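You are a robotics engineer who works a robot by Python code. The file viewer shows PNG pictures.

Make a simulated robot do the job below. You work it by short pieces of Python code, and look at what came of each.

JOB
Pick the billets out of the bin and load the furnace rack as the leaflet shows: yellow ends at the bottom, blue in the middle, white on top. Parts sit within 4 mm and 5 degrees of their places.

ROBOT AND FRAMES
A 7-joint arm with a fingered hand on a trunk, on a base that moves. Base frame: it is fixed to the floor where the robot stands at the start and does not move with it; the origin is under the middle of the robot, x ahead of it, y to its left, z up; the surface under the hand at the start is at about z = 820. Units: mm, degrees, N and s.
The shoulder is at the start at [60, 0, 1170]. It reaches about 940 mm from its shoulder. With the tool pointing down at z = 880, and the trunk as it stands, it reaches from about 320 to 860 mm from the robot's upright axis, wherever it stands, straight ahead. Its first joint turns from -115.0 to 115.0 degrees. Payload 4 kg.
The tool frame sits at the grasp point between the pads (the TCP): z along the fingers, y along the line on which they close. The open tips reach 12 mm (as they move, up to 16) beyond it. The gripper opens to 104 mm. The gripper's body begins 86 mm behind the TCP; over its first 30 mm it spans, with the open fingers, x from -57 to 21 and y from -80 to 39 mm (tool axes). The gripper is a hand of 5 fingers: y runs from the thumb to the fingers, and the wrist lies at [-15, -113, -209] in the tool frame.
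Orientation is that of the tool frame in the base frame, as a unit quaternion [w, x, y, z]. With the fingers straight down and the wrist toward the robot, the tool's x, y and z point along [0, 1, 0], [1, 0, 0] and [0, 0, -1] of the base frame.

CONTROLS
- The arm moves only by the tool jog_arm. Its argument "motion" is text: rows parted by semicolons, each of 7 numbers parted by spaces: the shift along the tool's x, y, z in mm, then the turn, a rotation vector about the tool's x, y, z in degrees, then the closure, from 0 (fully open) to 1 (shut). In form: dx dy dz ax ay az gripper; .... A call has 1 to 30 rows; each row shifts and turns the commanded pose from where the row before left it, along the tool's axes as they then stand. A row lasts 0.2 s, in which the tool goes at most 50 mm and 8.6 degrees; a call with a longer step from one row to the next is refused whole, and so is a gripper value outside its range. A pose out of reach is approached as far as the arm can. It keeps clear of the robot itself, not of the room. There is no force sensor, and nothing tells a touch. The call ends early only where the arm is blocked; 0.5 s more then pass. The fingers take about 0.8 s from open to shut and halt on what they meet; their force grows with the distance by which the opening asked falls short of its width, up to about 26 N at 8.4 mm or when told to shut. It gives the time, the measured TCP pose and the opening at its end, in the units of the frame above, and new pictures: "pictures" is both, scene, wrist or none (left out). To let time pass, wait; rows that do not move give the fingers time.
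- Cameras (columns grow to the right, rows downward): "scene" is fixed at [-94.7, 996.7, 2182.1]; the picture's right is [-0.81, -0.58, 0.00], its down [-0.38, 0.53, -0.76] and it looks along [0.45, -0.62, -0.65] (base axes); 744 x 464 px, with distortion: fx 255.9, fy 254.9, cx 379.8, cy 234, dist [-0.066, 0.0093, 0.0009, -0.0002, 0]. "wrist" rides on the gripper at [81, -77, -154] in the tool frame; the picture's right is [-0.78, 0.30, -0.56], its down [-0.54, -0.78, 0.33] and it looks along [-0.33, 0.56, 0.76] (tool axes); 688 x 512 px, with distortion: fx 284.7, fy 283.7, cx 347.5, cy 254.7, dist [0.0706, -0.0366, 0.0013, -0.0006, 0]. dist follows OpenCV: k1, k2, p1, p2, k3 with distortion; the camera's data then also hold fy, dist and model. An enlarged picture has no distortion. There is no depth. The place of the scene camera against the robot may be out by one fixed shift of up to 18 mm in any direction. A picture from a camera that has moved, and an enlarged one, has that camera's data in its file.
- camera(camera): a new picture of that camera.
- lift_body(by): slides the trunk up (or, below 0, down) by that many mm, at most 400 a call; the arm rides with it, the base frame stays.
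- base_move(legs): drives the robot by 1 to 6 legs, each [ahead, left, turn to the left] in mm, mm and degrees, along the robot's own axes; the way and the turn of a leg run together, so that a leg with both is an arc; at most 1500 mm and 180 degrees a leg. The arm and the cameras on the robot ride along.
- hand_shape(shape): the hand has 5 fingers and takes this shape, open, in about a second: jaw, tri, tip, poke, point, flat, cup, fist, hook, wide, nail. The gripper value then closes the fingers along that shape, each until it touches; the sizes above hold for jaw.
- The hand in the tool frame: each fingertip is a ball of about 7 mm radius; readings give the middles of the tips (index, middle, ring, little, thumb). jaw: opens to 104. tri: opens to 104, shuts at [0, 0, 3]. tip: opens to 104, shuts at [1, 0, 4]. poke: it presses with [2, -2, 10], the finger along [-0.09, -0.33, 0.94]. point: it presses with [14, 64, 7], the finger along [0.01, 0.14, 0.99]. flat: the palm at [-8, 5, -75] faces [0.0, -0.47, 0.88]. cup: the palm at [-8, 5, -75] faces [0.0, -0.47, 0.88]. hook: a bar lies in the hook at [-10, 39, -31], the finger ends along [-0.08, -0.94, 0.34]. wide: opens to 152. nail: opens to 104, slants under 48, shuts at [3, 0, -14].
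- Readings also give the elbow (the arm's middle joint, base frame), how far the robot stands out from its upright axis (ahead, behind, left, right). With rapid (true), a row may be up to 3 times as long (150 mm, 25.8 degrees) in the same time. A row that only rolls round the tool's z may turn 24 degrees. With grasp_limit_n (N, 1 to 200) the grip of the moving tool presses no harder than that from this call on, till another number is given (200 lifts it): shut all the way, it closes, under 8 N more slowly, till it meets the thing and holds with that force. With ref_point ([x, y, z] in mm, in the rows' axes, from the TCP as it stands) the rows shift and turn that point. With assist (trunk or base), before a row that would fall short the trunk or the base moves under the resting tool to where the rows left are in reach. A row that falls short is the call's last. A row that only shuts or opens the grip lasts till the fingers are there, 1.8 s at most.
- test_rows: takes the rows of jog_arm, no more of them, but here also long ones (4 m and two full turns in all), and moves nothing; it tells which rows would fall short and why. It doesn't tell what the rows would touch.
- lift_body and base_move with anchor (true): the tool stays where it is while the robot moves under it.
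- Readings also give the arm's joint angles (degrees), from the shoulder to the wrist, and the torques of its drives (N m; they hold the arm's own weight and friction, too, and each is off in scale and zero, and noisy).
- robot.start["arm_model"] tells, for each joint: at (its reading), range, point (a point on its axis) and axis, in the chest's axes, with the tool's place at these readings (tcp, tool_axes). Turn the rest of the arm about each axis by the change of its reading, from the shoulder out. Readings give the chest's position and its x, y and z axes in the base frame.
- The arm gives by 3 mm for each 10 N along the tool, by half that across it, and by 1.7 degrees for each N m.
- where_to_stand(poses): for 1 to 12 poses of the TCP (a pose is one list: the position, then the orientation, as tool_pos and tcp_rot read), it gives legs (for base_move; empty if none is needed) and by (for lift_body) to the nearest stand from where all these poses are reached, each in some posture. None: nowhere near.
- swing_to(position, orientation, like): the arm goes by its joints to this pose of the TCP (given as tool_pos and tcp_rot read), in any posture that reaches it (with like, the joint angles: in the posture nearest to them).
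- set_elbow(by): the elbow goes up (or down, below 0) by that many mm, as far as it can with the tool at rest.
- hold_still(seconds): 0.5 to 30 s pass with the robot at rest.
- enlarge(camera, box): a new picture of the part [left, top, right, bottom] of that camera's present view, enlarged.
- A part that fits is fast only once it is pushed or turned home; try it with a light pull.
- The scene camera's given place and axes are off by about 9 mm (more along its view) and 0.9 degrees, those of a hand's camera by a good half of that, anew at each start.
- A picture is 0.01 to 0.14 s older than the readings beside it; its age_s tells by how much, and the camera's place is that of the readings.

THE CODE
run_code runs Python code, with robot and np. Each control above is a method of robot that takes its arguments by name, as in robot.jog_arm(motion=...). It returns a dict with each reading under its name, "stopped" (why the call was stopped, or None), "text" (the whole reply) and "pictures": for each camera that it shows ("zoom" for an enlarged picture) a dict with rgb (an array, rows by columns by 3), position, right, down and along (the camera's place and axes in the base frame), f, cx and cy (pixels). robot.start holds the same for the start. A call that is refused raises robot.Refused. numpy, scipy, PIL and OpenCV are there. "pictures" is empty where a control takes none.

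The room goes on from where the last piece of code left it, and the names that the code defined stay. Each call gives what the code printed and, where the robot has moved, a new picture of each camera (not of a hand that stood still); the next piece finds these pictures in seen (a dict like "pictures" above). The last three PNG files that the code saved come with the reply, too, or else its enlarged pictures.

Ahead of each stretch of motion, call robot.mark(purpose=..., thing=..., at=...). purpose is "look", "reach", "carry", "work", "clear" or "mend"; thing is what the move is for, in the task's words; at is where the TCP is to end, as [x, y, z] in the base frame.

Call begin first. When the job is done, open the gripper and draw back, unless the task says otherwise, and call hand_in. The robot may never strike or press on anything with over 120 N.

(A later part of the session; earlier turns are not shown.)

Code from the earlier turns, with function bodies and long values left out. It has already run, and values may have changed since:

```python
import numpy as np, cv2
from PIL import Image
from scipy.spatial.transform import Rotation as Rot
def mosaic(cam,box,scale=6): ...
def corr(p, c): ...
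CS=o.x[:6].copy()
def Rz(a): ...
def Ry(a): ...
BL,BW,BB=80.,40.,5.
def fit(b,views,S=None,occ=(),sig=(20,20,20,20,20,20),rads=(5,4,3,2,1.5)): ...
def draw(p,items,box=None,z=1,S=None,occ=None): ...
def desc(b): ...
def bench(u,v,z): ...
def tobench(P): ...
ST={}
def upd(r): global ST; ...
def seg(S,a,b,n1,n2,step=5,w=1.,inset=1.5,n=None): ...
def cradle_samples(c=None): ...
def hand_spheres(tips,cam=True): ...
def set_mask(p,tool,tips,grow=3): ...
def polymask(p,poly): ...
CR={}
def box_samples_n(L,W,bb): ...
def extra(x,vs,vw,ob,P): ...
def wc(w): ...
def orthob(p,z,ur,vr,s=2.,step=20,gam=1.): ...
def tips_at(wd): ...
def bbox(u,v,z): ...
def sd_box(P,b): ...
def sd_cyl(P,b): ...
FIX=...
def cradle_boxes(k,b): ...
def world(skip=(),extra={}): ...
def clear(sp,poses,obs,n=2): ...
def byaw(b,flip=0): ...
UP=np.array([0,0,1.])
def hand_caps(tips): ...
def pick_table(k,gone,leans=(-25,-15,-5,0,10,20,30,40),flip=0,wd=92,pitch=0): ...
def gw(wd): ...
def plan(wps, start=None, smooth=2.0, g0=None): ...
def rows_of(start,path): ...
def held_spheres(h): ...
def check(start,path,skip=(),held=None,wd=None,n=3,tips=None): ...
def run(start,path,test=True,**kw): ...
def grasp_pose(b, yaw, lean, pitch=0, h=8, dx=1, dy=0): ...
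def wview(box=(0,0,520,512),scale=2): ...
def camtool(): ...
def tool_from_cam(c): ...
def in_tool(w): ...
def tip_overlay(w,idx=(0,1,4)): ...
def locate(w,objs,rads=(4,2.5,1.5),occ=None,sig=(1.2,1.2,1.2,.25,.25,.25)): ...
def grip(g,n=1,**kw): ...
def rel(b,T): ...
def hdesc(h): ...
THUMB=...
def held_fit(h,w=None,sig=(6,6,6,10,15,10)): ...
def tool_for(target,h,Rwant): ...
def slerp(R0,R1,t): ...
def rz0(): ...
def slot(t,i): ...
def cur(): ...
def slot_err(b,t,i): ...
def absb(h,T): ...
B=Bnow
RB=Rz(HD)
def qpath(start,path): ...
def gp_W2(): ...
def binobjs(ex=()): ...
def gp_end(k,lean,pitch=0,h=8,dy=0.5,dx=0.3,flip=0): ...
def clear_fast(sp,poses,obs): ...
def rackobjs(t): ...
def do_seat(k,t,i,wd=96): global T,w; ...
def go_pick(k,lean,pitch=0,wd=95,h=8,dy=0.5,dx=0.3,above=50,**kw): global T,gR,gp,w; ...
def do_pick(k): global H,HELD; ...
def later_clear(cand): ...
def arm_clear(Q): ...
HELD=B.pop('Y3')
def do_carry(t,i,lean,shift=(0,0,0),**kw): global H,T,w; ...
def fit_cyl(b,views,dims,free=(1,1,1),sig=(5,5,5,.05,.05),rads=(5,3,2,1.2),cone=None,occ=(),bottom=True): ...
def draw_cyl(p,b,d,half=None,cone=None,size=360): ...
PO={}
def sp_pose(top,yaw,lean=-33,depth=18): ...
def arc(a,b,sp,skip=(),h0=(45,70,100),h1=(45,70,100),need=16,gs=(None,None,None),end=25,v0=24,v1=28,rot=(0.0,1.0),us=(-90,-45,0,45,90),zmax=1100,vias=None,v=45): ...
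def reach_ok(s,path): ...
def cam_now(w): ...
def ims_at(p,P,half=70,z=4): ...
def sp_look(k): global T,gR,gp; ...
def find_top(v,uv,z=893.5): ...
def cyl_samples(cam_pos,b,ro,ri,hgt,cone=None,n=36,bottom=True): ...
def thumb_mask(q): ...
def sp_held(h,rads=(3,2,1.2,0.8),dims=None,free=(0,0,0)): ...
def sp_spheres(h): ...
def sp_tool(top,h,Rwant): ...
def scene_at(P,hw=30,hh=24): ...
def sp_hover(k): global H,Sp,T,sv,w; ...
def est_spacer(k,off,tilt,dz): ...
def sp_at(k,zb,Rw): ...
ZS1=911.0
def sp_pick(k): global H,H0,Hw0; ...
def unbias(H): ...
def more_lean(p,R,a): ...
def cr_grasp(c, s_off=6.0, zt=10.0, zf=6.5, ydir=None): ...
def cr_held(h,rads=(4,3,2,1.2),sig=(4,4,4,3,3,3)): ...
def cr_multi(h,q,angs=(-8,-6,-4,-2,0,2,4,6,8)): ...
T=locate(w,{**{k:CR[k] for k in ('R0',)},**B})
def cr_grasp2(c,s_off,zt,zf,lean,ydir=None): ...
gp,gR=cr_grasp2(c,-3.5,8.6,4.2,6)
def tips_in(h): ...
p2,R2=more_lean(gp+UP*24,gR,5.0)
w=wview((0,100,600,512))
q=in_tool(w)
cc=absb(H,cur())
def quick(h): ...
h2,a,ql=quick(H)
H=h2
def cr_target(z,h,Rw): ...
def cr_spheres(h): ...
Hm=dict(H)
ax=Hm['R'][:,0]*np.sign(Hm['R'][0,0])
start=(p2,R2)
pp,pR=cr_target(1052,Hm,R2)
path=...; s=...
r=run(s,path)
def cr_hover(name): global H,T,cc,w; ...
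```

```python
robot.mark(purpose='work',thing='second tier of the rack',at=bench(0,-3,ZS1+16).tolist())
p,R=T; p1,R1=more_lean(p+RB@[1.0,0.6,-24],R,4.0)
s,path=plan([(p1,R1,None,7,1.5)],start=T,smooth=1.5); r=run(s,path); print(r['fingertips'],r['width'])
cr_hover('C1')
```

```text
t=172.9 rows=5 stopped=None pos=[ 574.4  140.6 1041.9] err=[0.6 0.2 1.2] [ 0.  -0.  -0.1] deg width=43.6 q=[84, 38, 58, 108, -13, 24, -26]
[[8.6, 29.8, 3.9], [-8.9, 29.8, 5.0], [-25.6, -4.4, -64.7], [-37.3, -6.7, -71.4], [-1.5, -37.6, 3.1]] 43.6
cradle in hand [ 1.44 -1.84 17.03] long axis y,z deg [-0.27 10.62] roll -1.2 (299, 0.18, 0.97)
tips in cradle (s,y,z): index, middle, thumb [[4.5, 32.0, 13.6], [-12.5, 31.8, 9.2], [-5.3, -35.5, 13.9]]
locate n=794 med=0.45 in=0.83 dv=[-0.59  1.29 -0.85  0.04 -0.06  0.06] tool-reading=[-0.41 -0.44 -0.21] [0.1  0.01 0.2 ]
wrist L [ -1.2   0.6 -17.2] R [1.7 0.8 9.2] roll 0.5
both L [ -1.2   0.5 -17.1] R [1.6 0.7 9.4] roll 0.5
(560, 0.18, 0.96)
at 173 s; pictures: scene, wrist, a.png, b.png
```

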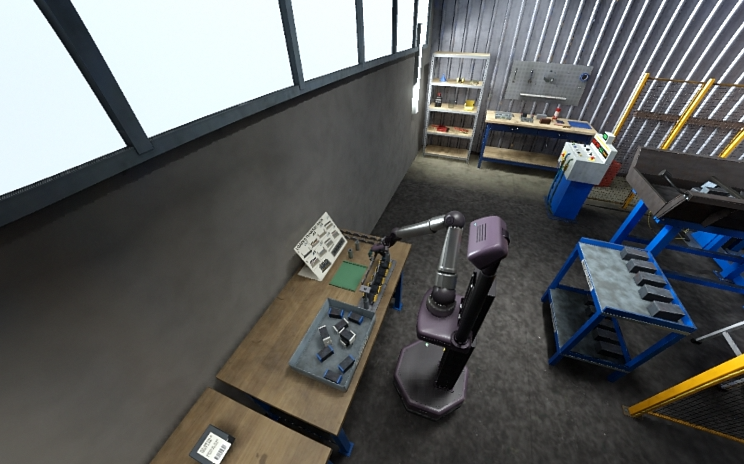

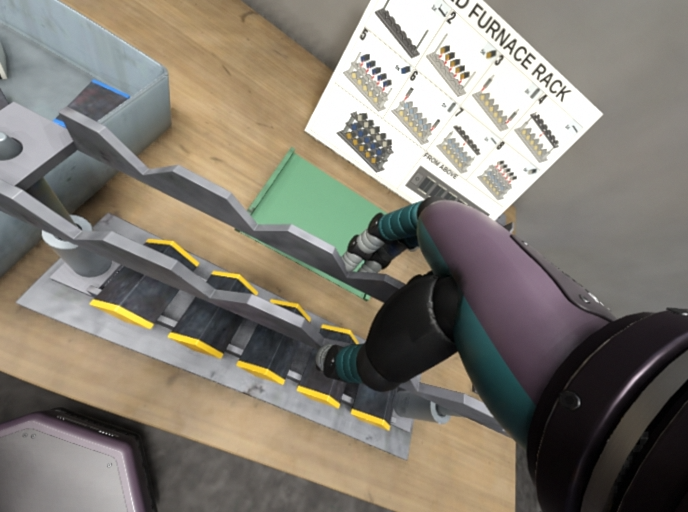

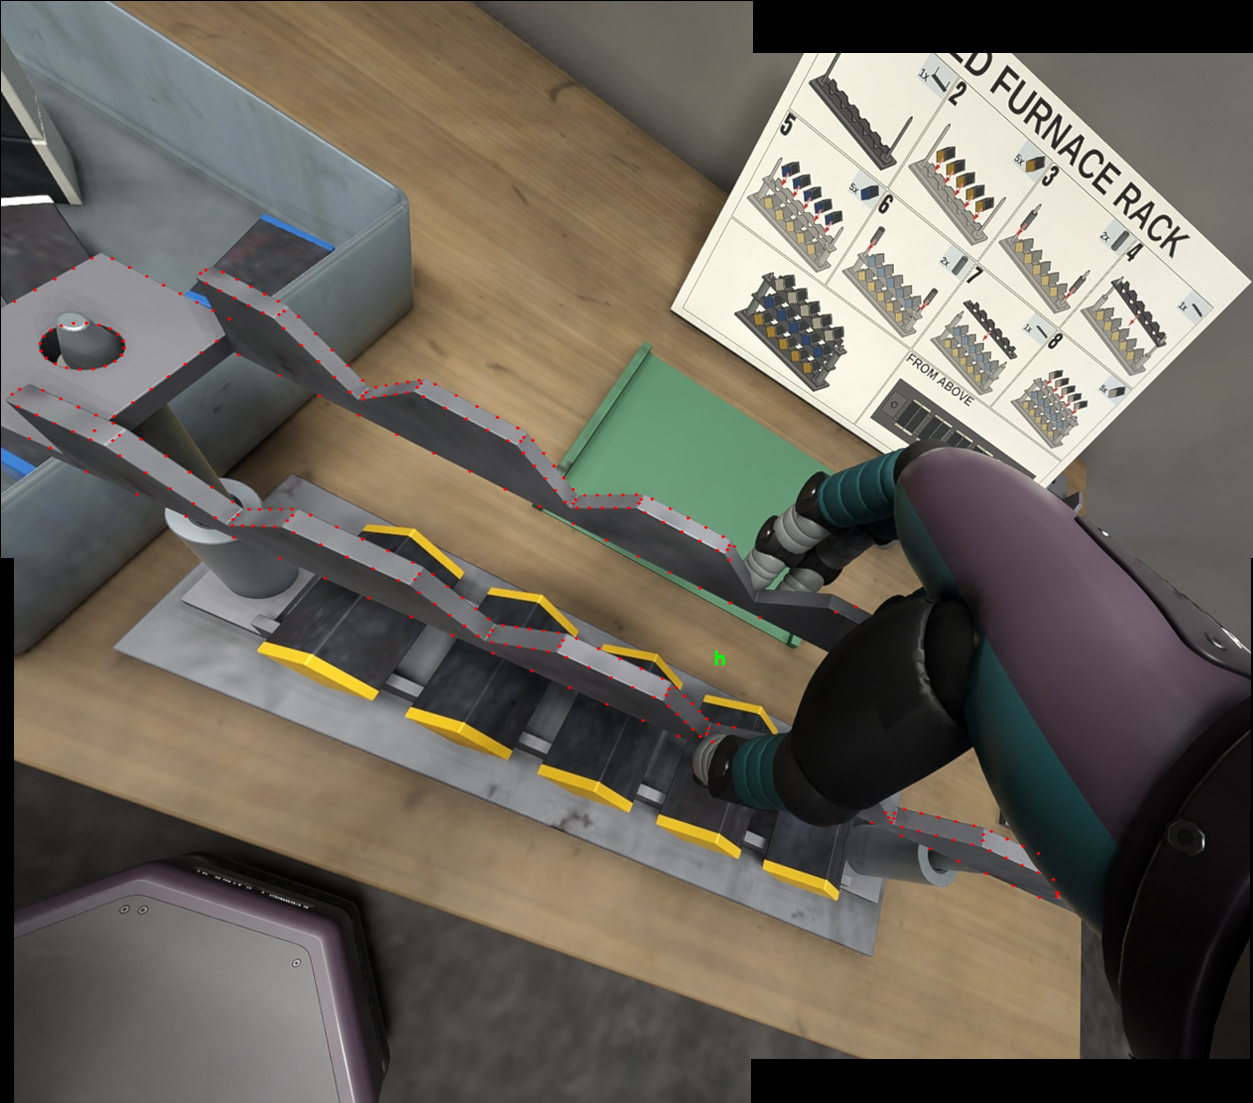

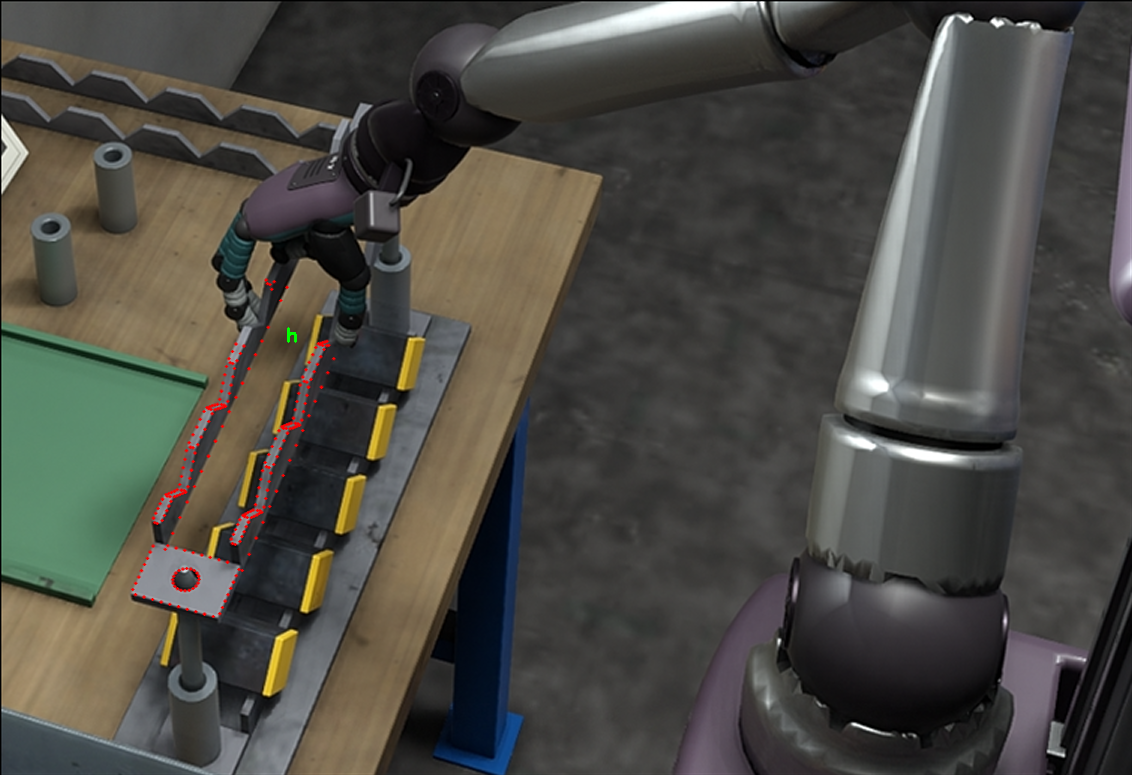

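```python
Hc=rel(cc,T); Hc['S']=H['S']
pa,Ra=cr_target(1012,Hc,T[1]); pb,Rb=cr_target(985,Hc,T[1])
s,path=plan([(pa,Ra,None,5,1.3),(pb,Rb,None,10)],start=T,smooth=1.5); r=run(s,path); print(r['fingertips'],r['width'])
cr_hover('C1')
```

```text
t=174.9 rows=8 stopped=None pos=[ 573.7  137.8 1002.4] err=[-0.4 -0.6  1.1] [-0.3 -0.  -0. ] deg width=43.4 q=[83, 45, 56, 108, -14, 20, -28]
[[8.6, 29.8, 3.9], [-8.9, 29.8, 5.0], [-25.6, -4.4, -64.7], [-37.3, -6.7, -71.4], [-1.5, -37.6, 3.1]] 43.4
cradle in hand [ 1.51 -1.81 17.16] long axis y,z deg [-0.28  9.8 ] roll -1.1 (301, 0.15, 0.98)
tips in cradle (s,y,z): index, middle, thumb [[4.6, 31.9, 13.7], [-12.5, 31.7, 9.6], [-5.2, -35.5, 14.0]]
locate n=829 med=0.43 in=0.81 dv=[-0.    0.65 -0.75  0.13 -0.01 -0.07] tool-reading=[-0.6   0.48 -0.7 ] [ 0.12 -0.01  0.11]
wrist L [ -1.2   0.6 -41.4] R [ -0.7  -0.1 -46.3] roll 0.1
both L [ -1.3   0.5 -41.3] R [ -0.6  -0.1 -46.4] roll 0.1
(543, 0.21, 0.96)
at 175 s; pictures: scene, wrist, a.png, b.png
```

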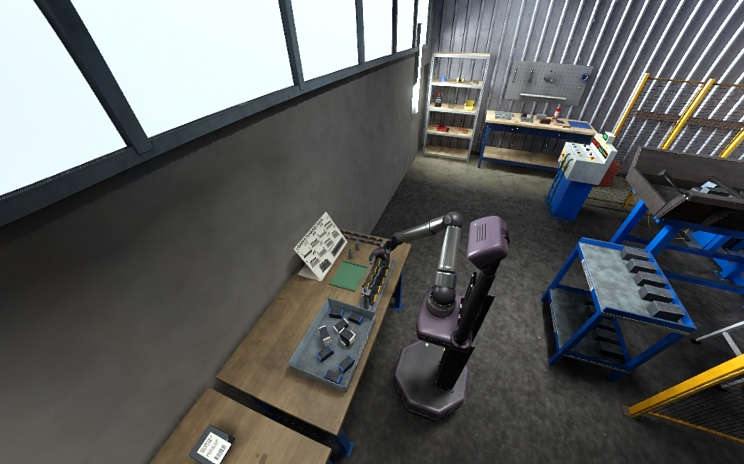

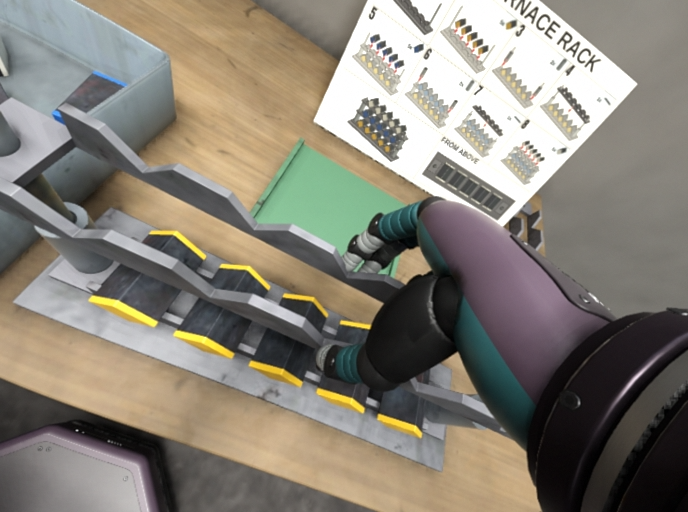

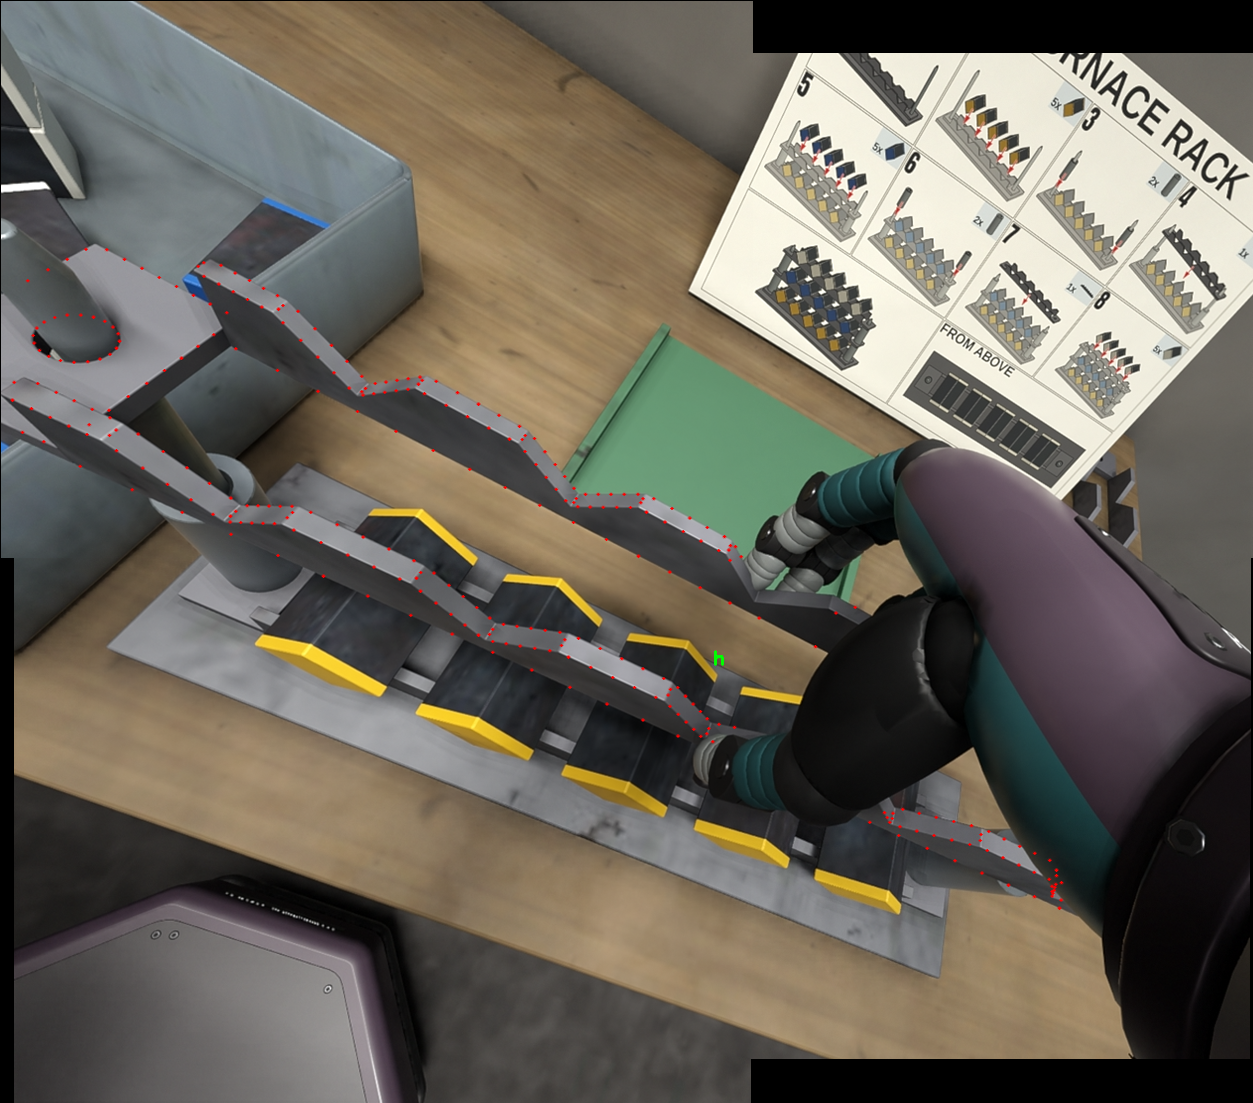

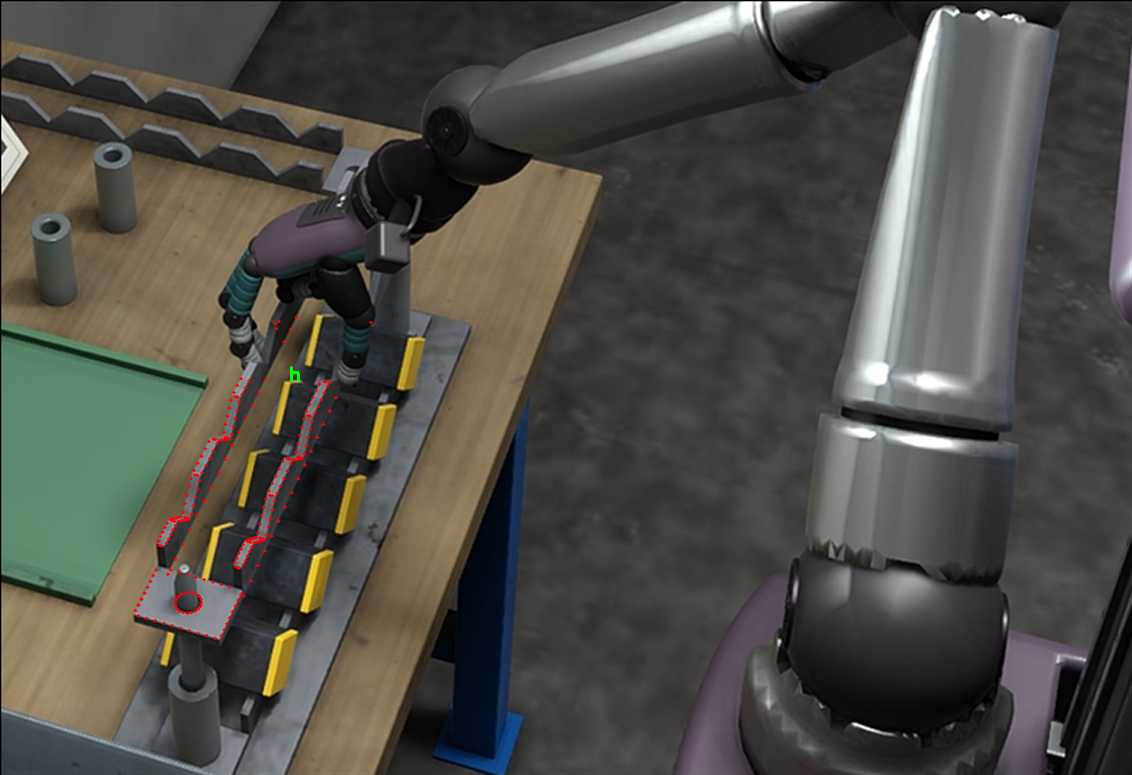

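```python
Hc=rel(cc,T); Hc['S']=H['S']
pa,Ra=cr_target(ZS1+12,Hc,T[1]); pb,Rb=cr_target(ZS1-1.5,Hc,T[1])
s,path=plan([(pa,Ra,None,16),(pb,Rb,None,6)],start=T,smooth=1.6); r=run(s,path); print(r['fingertips'],r['width'])
cr_hover('C1')
hz=cc['c'][2]
if abs(hz-ZS1)<2.5:
    robot.mark(purpose='clear',thing='second tier of the rack',at=pb.tolist())
    r=grip(gw(80),2); cr_hover('C1'); CR['C1']=dict(c=cc['c'],R=cc['R'],S=cc['S']); print(desc(cc),tobench(cc['c']))
```

```text
t=176.6 rows=8 stopped=None pos=[573.6 138.4 930.3] err=[-0.4 -0.2  4.2] [ 0.2  0.  -0. ] deg width=43.4 q=[78, 53, 47, 109, -17, 11, -30]
[[8.6, 29.8, 3.9], [-8.9, 29.8, 5.0], [-25.6, -4.4, -64.7], [-37.3, -6.7, -71.4], [-2.5, -36.7, 2.6]] 43.4
cradle in hand [ 1.41 -1.88 17.12] long axis y,z deg [-0.53 10.  ] roll -1.1 (299, 0.16, 0.98)
tips in cradle (s,y,z): index, middle, thumb [[4.5, 32.0, 13.7], [-12.6, 31.8, 9.5], [-6.1, -34.6, 14.3]]
locate n=771 med=0.49 in=0.82 dv=[ 0.49  0.26 -0.29 -0.09 -0.05  0.01] tool-reading=[-0.03  0.54 -1.33] [0.09 0.03 0.02]
wrist L [  -1.1    0.8 -116.5] R [   0.5    0.2 -116.7] roll -0.0
both L [  -1.2    0.8 -116.5] R [   0.5    0.2 -116.7] roll -0.0
(533, 0.18, 0.96)
grip t=178.2 82.7 [[8.3, 47.9, 3.5], [-8.4, 47.8, 3.9], [-25.2, -5.9, -56.9], [-36.7, -8.4, -61.9], [0.3, -49.2, 3.5]] [573.4, 140.0, 927.1] None
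cradle in hand [ 1.74 -2.26 14.5 ] long axis y,z deg [-0.43 10.02] roll -1.2 (308, 0.18, 0.99)
tips in cradle (s,y,z): index, middle, thumb [[4.2, 50.4, 11.0], [-12.2, 50.1, 7.6], [-3.0, -46.7, 11.5]]
locate n=743 med=0.50 in=0.83 dv=[ 0.16  0.21 -0.68  0.05 -0.07 -0.05] tool-reading=[ 0.47 -0.85 -0.76] [ 0.08  0.14 -0.06]
wrist L [  -1.1    0.8 -116.5] R [   0.4    0.2 -116.7] roll -0.0
both L [  -1.2    0.8 -116.5] R [   0.4    0.2 -116.6] roll -0.0
(575, 0.19, 0.95)
c=[570.2 142.5 912.5] yaw=-73.1 pitch=-0.0 roll=0.0 [ -0.48   0.5  912.48]
at 178 s; pictures: scene, wrist, a.png, b.png
```

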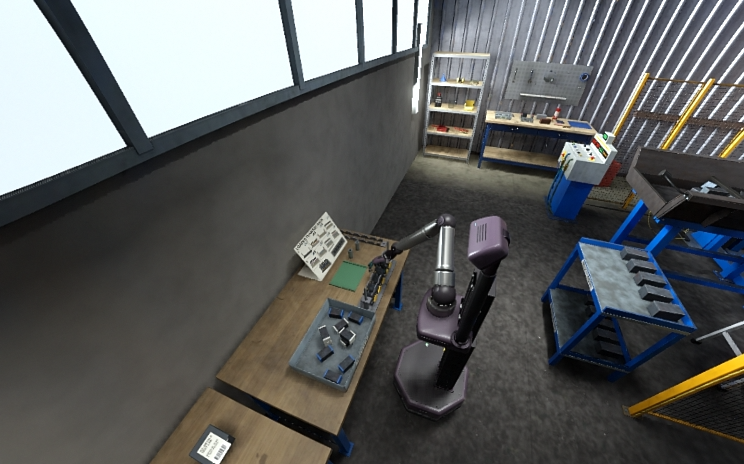

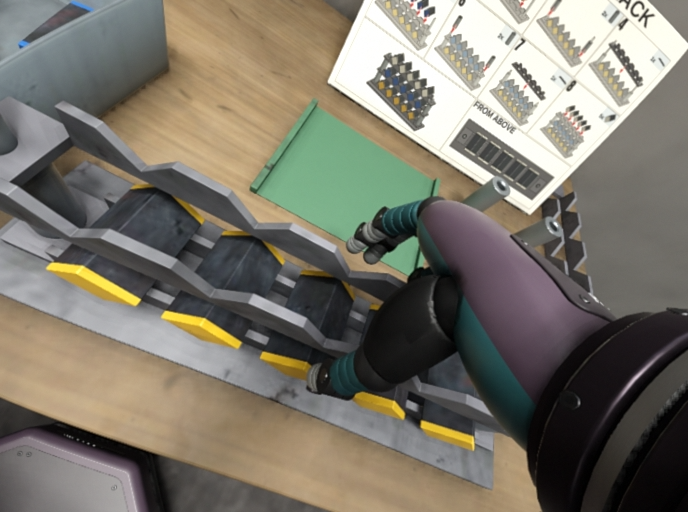

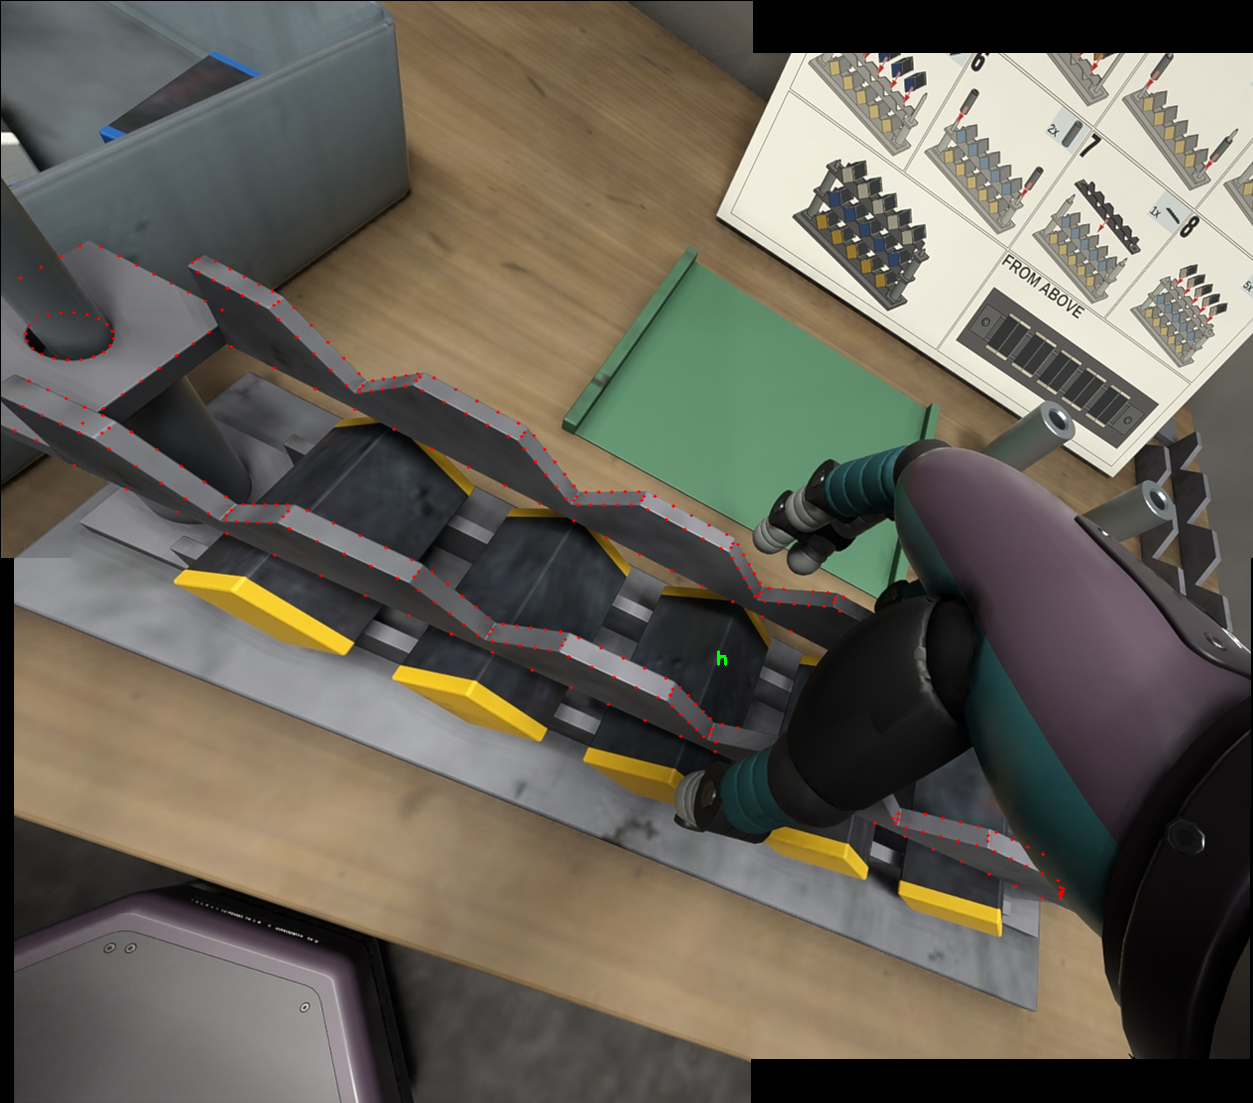

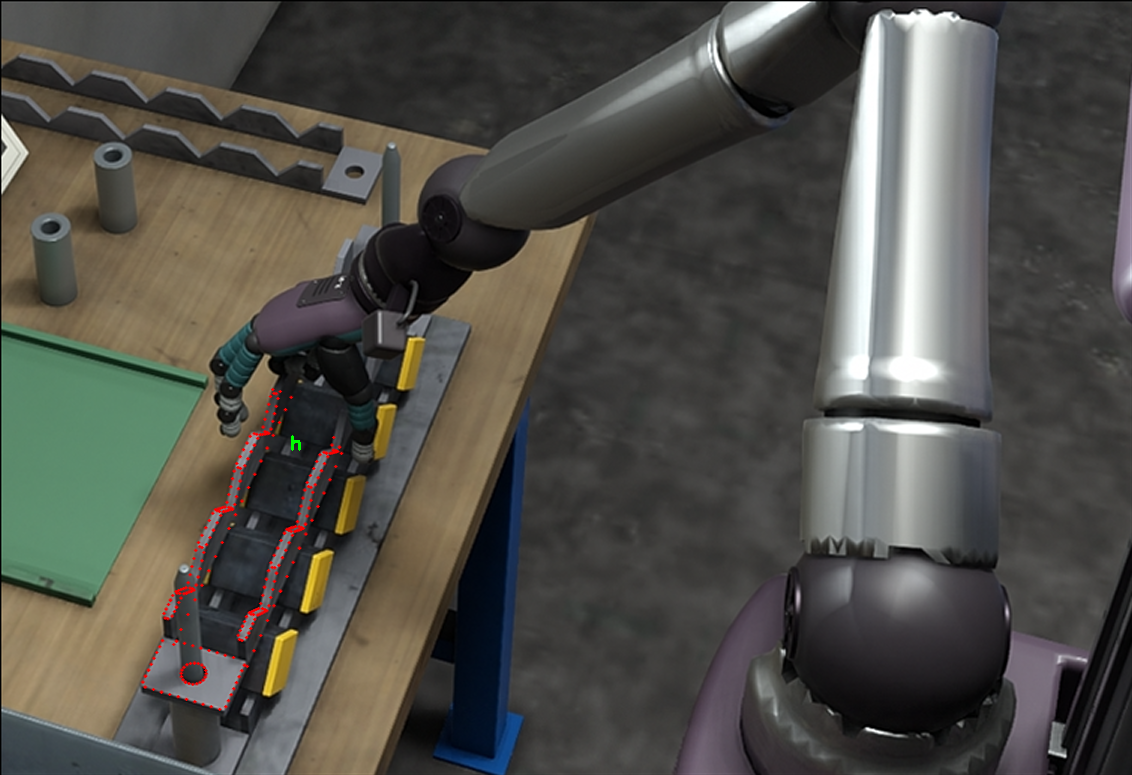

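```python
def survey():
    sv=corr(mosaic('scene',[285,295,390,392]),CS); ob=binobjs()
    for k in ob:
        b,q=fit(B[k],[sv],S=box_samples_n(BL,BW,BB),occ=[v for j,v in ob.items() if j!=k]+[FIX[j] for j in('wN','wF','wR','wL')],sig=(3,3,.1,.1,.1,3),rads=(3,2,1.5)); print(k,(b['c']-B[k]['c']).round(1),q,end='; ')
    print(); Image.fromarray(draw(sv,ob,z=1.5)).save('a.png')
survey()
for k in ('B2','B1'):
    for pt,h in ((0,8),(4,6),(8,5),(12,3)):
        out=[]
        for l in (18,23,28,33):
            g,R=gp_end(k,l,pt,h=h,dy=0); sp=hand_spheres(tips_at(93))
            c=clear(sp,[(g+UP*z,R) for z in (0,8,16,25,40,60)],world(skip=(k,'floor','table')),1)[0]; c2=clear(sp,[(g+UP*z,R) for z in (0,8,16,25)],{k:B[k]},1)[0]
            out.append('%d: %.1f %s %s self %.1f'%(l,c[0],c[1],c[3],c2[0]))
        print(k,pt,' | '.join(out))
```

```text
B1 [-0.1 -0.2 -0. ] (156, 0.15, 0.97); B2 [-0.  -0.1 -0. ] (160, 0.16, 0.99); B3 [-0. -0. -0.] (140, 0.21, 0.96); B4 [0.  0.1 0. ] (137, 0.17, 0.99); B5 [-0.1  0.3 -0. ] (117, 0.26, 0.93); W3 [-0.6  1.2 -0. ] (35, 0.37, 0.74); W4 [-0.3 -0.   0. ] (116, 0.21, 0.97); W5 [-0.1 -0.1  0. ] (145, 0.17, 0.99); W2 [ 0.1  0.  -0. ] (110, 0.52, 0.95); W1 [-0. -0.  0.] (159, 0.16, 1.0); 
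B2 0 18: -3.0 wR [-44.0, 28.0, -38.0] self 2.2 | 23: 2.3 wR [-44.0, 28.0, -38.0] self 1.4 | 28: 4.5 W5 [8.0, 47.0, -26.0] self 0.9 | 33: 1.4 W5 [8.0, 47.0, -26.0] self 0.5
B2 4 18: -3.2 wR [-44.0, 28.0, -38.0] self 1.0 | 23: 1.9 wR [-44.0, 28.0, -38.0] self 0.3 | 28: 6.6 W5 [8.0, 49.0, -20.0] self -0.5 | 33: 3.7 W5 [8.0, 47.0, -26.0] self -1.4
B2 8 18: -3.1 wR [-44.0, 28.0, -38.0] self 0.2 | 23: 2.0 wR [-44.0, 28.0, -38.0] self -0.6 | 28: 7.2 wR [-44.0, 28.0, -38.0] self -1.8 | 33: 6.1 W5 [8.0, 47.0, -26.0] self -3.0
B2 12 18: -3.4 wR [-44.0, 28.0, -38.0] self -1.8 | 23: 1.6 wR [-44.0, 28.0, -38.0] self -2.4 | 28: 4.3 wN [84.0, -82.0, -161.0] self -3.1 | 33: -0.5 wN [84.0, -82.0, -161.0] self -4.1
B1 0 18: -0.5 wF [-10.0, 62.0, -42.0] self 2.2 | 23: 0.3 wF [-10.0, 62.0, -42.0] self 1.4 | 28: 1.1 wF [-10.0, 62.0, -42.0] self 0.9 | 33: 1.9 wF [-10.0, 62.0, -42.0] self 0.6
B1 4 18: 3.0 wF [-10.0, 62.0, -42.0] self 1.0 | 23: 3.5 wF [-10.0, 61.0, -17.0] self 0.3 | 28: 3.9 wF [-10.0, 61.0, -17.0] self -0.5 | 33: 2.7 W1 [84.0, -82.0, -161.0] self -1.4
B1 8 18: 5.2 wF [-10.0, 61.0, -17.0] self 0.2 | 23: 5.6 wF [-10.0, 61.0, -17.0] self -0.6 | 28: 6.0 wF [-10.0, 61.0, -17.0] self -1.8 | 33: -4.8 W1 [84.0, -82.0, -161.0] self -3.0
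B1 12 18: 7.3 wF [-10.0, 61.0, -17.0] self -1.8 | 23: 7.7 wF [-10.0, 61.0, -17.0] self -2.4 | 28: 0.1 W1 [84.0, -82.0, -161.0] self -3.1 | 33: -13.3 W1 [84.0, -82.0, -161.0] self -4.0
at 178 s; pictures: a.png
```

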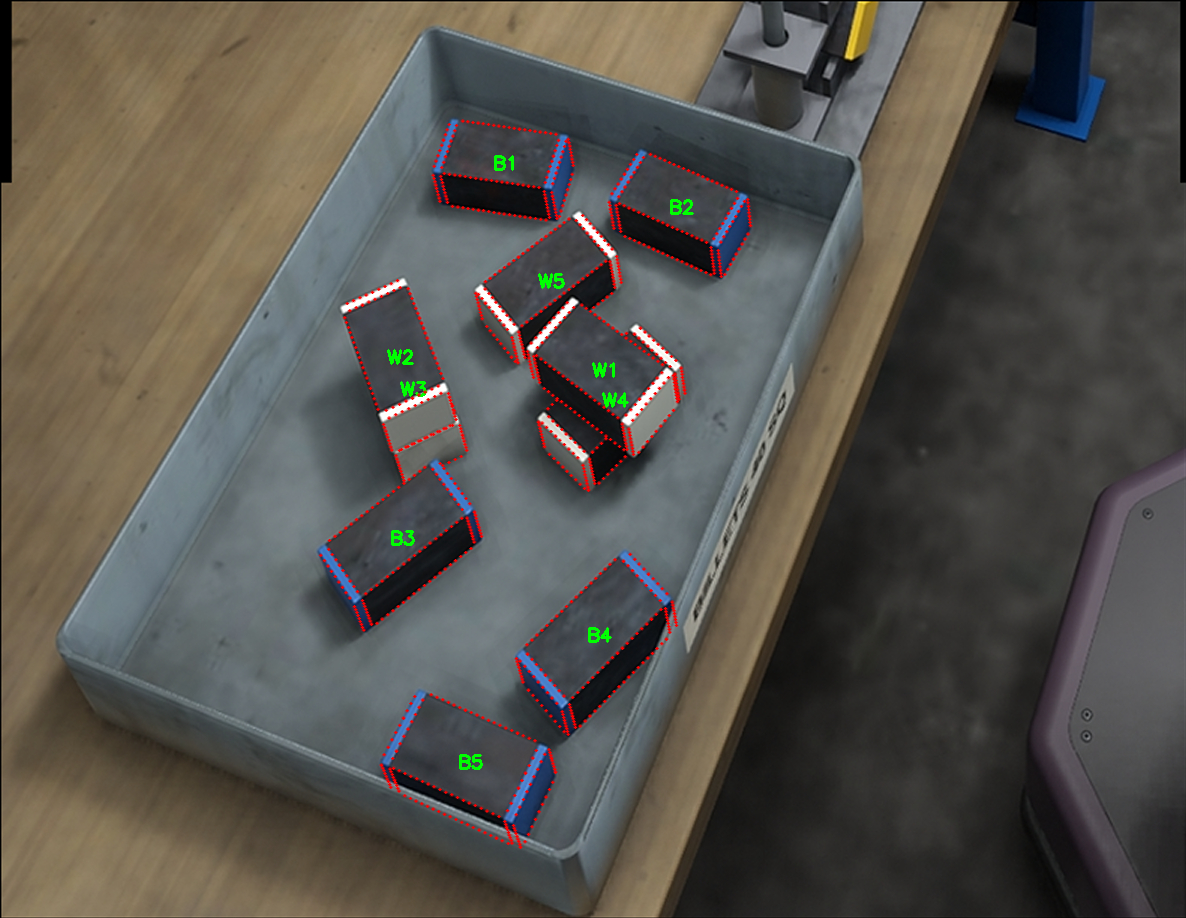

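```python
go_pick('B2',27,pitch=2,wd=96,h=9.5,dy=0.8,above=65,h0=(40,70,100),h1=(80,110,140))
```

```text
arc [[2.0, -4.0, 966.0], [22.0, 145.0, 1025.0], [22.0, 265.0, 1025.0], [31.0, 306.0, 962.0]] clear 16 postL rows 13
[(4.0, 'C1t13', 0, [-27.0, 28.0, -32.0]), (12.1, 'C1t-13', 0, [-0.0, -44.0, -30.0]), (13.9, 'C1u13', 0, [-27.0, 28.0, -32.0])]
t=182.9 rows=13 stopped=None pos=[515.  444.6 916.8] err=[ 1.9 -0.1 -0.6] [-0.2 -0.2  0. ] deg width=97.3 q=[-71, 61, -53, 112, -6, 10, 46]
locate n=731 med=0.34 in=0.90 dv=[ 0.35  0.05 -0.31  0.02 -0.11  0.02] tool-reading=[-0.53  1.53 -2.35] [-0.03  0.21 -0.01]
B2 refit moved [0.  0.  0.1] (160, 0.31, 0.94)
clear [(2.5, 'B2', np.int64(0), [-0.0, -48.0, -24.0]), (5.6, 'W5', np.int64(0), [8.0, 50.0, -20.0]), (7.5, 'wR', np.int64(0), [-44.0, 28.0, -38.0]), (16.5, 'B1', np.int64(0), [-10.0, 61.0, -13.0])]
at 183 s; pictures: scene, wrist, b.png
```

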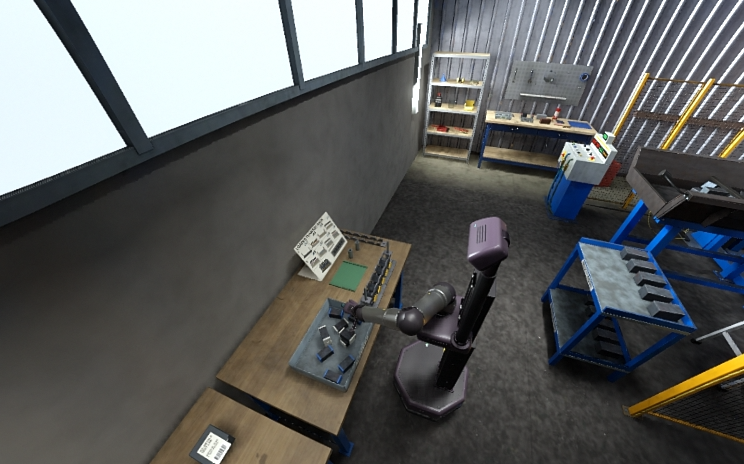

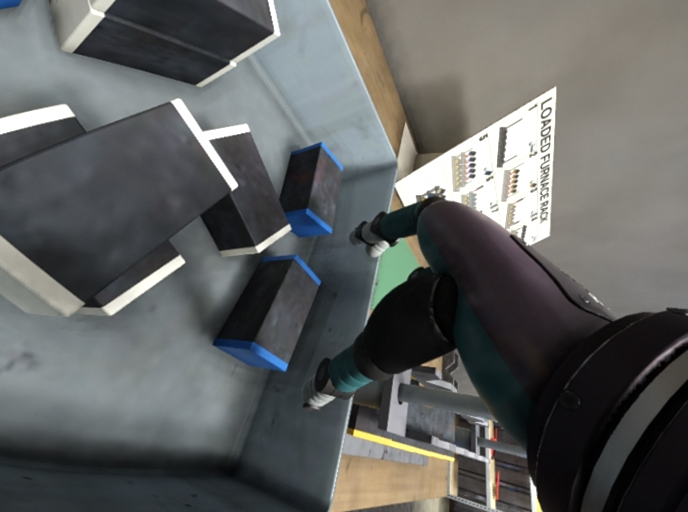

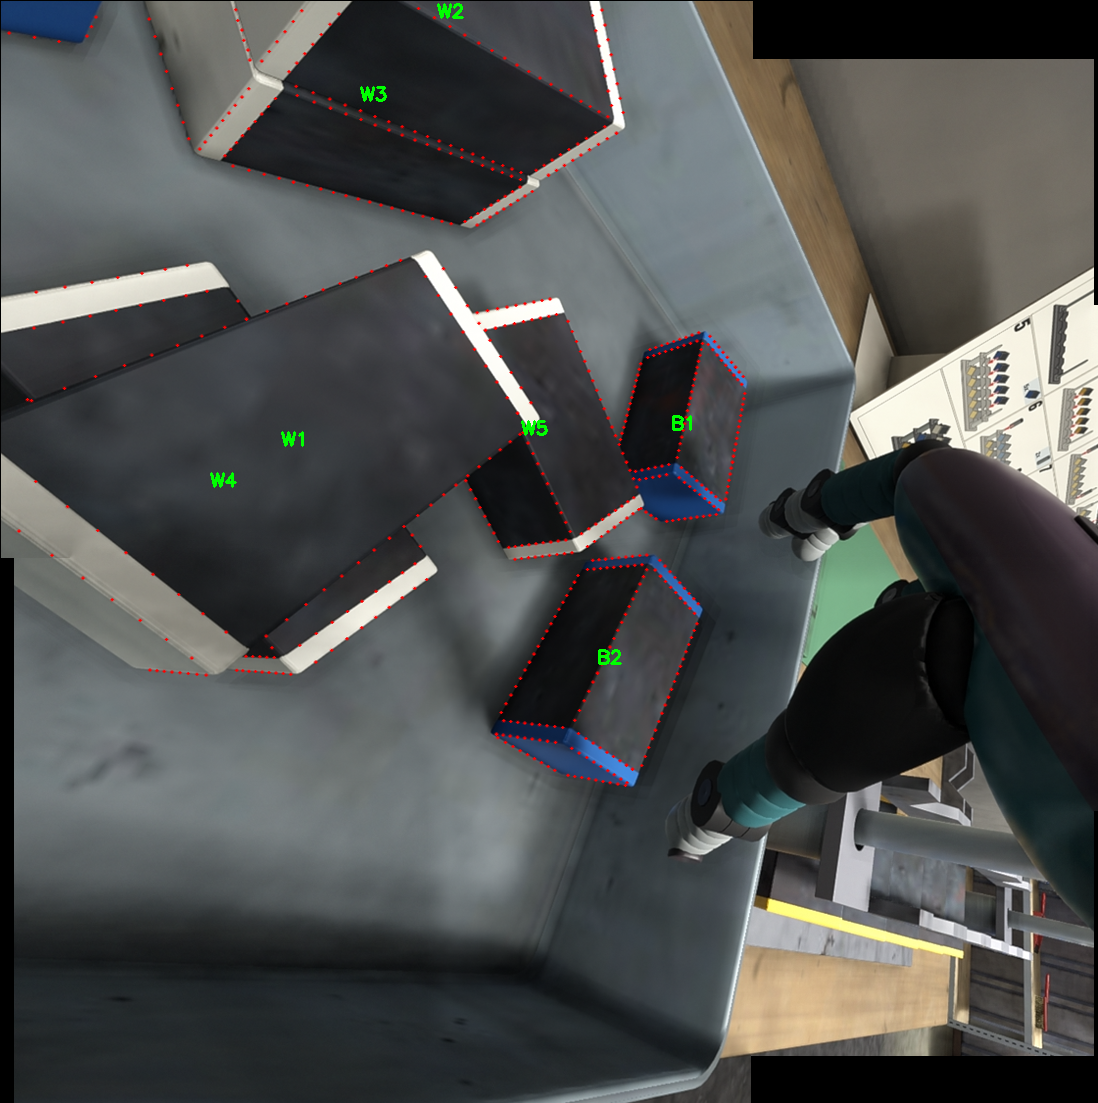

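```python
def do_pick(k):
    global H,HELD
    s,path=plan([(gp+UP*20,gR,None,25),(gp,gR,None,14)],start=T); r=run(s,path); t0=r['fingertips']
    r=grip(1.0,3); print('tips before',t0[0],t0[1],t0[4])
    h0=rel(B[k],(gp,gR)); occ=[rel(FIX[j],(gp,gR))|{'half':FIX[j]['half']} for j in('wN','wF','wR','wL')]+[rel(b,(gp,gR)) for j,b in binobjs().items() if j!=k]
    w_=mosaic('wrist',[235,205,425,410],4); q=in_tool(w_); polymask(q,THUMB*q['f']+[q['cx'],q['cy']])
    H,ql=fit(h0,[q],S=box_samples_n(BL,BW,BB),occ=occ,sig=(3,3,3,2,3,2),rads=(4,3,2,1.2)); print('held',hdesc(H),ql); Image.fromarray(draw(q,{'h':H})).save('b.png')
    t=np.array(r['fingertips']); ok=min(t[0,1],t[1,1])-t[4,1]<93 and r['width']>66 and np.linalg.norm(H['c']-h0['c'])<5
    if ok: HELD=B.pop(k)
    print('ok',ok); return ok
if do_pick('B2'): do_carry(1,0,-18,v0=20,h0=(90,130,170,210),h1=(45,80,110,140))
```

```text
t=184.5 rows=6 stopped=None pos=[514.6 442.5 854.6] err=[ 1.5 -2.2  2.2] [-0.3 -0.5 -0.1] deg width=97.3 q=[-70, 71, -50, 109, -2, 5, 50]
grip t=186.7 80.0 [[8.7, 42.0, 4.0], [-8.4, 41.6, 3.5], [-24.9, -6.3, -63.4], [-36.0, -7.0, -68.6], [0.0, -46.9, 4.1]] [514.9, 442.5, 854.6] None
tips before [9.6, 54.3, 3.7] [-8.3, 56.3, 3.4] [-0.4, -57.0, 2.6]
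held c=[ 1.  -1.3 12.8] axis off x 1.1 z 2.3 deg, roll 27.0 (115, 0.28, 0.93)
ok True
arc [[32.0, 306.0, 943.0], [12.0, 265.0, 1100.0], [12.0, 153.0, 1100.0], [-0.0, 140.0, 1072.0]] clear 23 wR rows 17
t=191.6 rows=17 stopped=None pos=[530.7 272.9 987.9] err=[ 0.1 -2.9  1. ] [-0.1  0.1 -0.1] deg width=78.5 q=[7, 28, -22, 124, 98, 38, -104]
[[9.4, 41.4, 5.4], [-8.4, 40.8, 3.9], [-25.2, -3.8, -66.2], [-37.1, -6.0, -70.2], [-0.4, -48.6, 4.1]]
held c=[ 0.1 -2.5 14.1] axis off x 1.4 z 3.0 deg, roll 25.5 (114, 0.35, 0.98)
locate n=401 med=0.53 in=0.83 dv=[ 0.78  0.79  0.08 -0.01 -0.07  0.03] tool-reading=[-1.13  1.73 -1.22] [0.11 0.24 0.02]
to go [  2.29   0.87 -23.3 ] [ 1.37 -0.92 -0.51] clear at seat [(26.8, 'C1t11', np.int64(0), [-10.0, 56.0, 4.0]), (27.6, 'C1t-11', np.int64(0), [-0.0, -56.0, 2.0])]
at 192 s; pictures: scene, wrist, b.png, a.png
```

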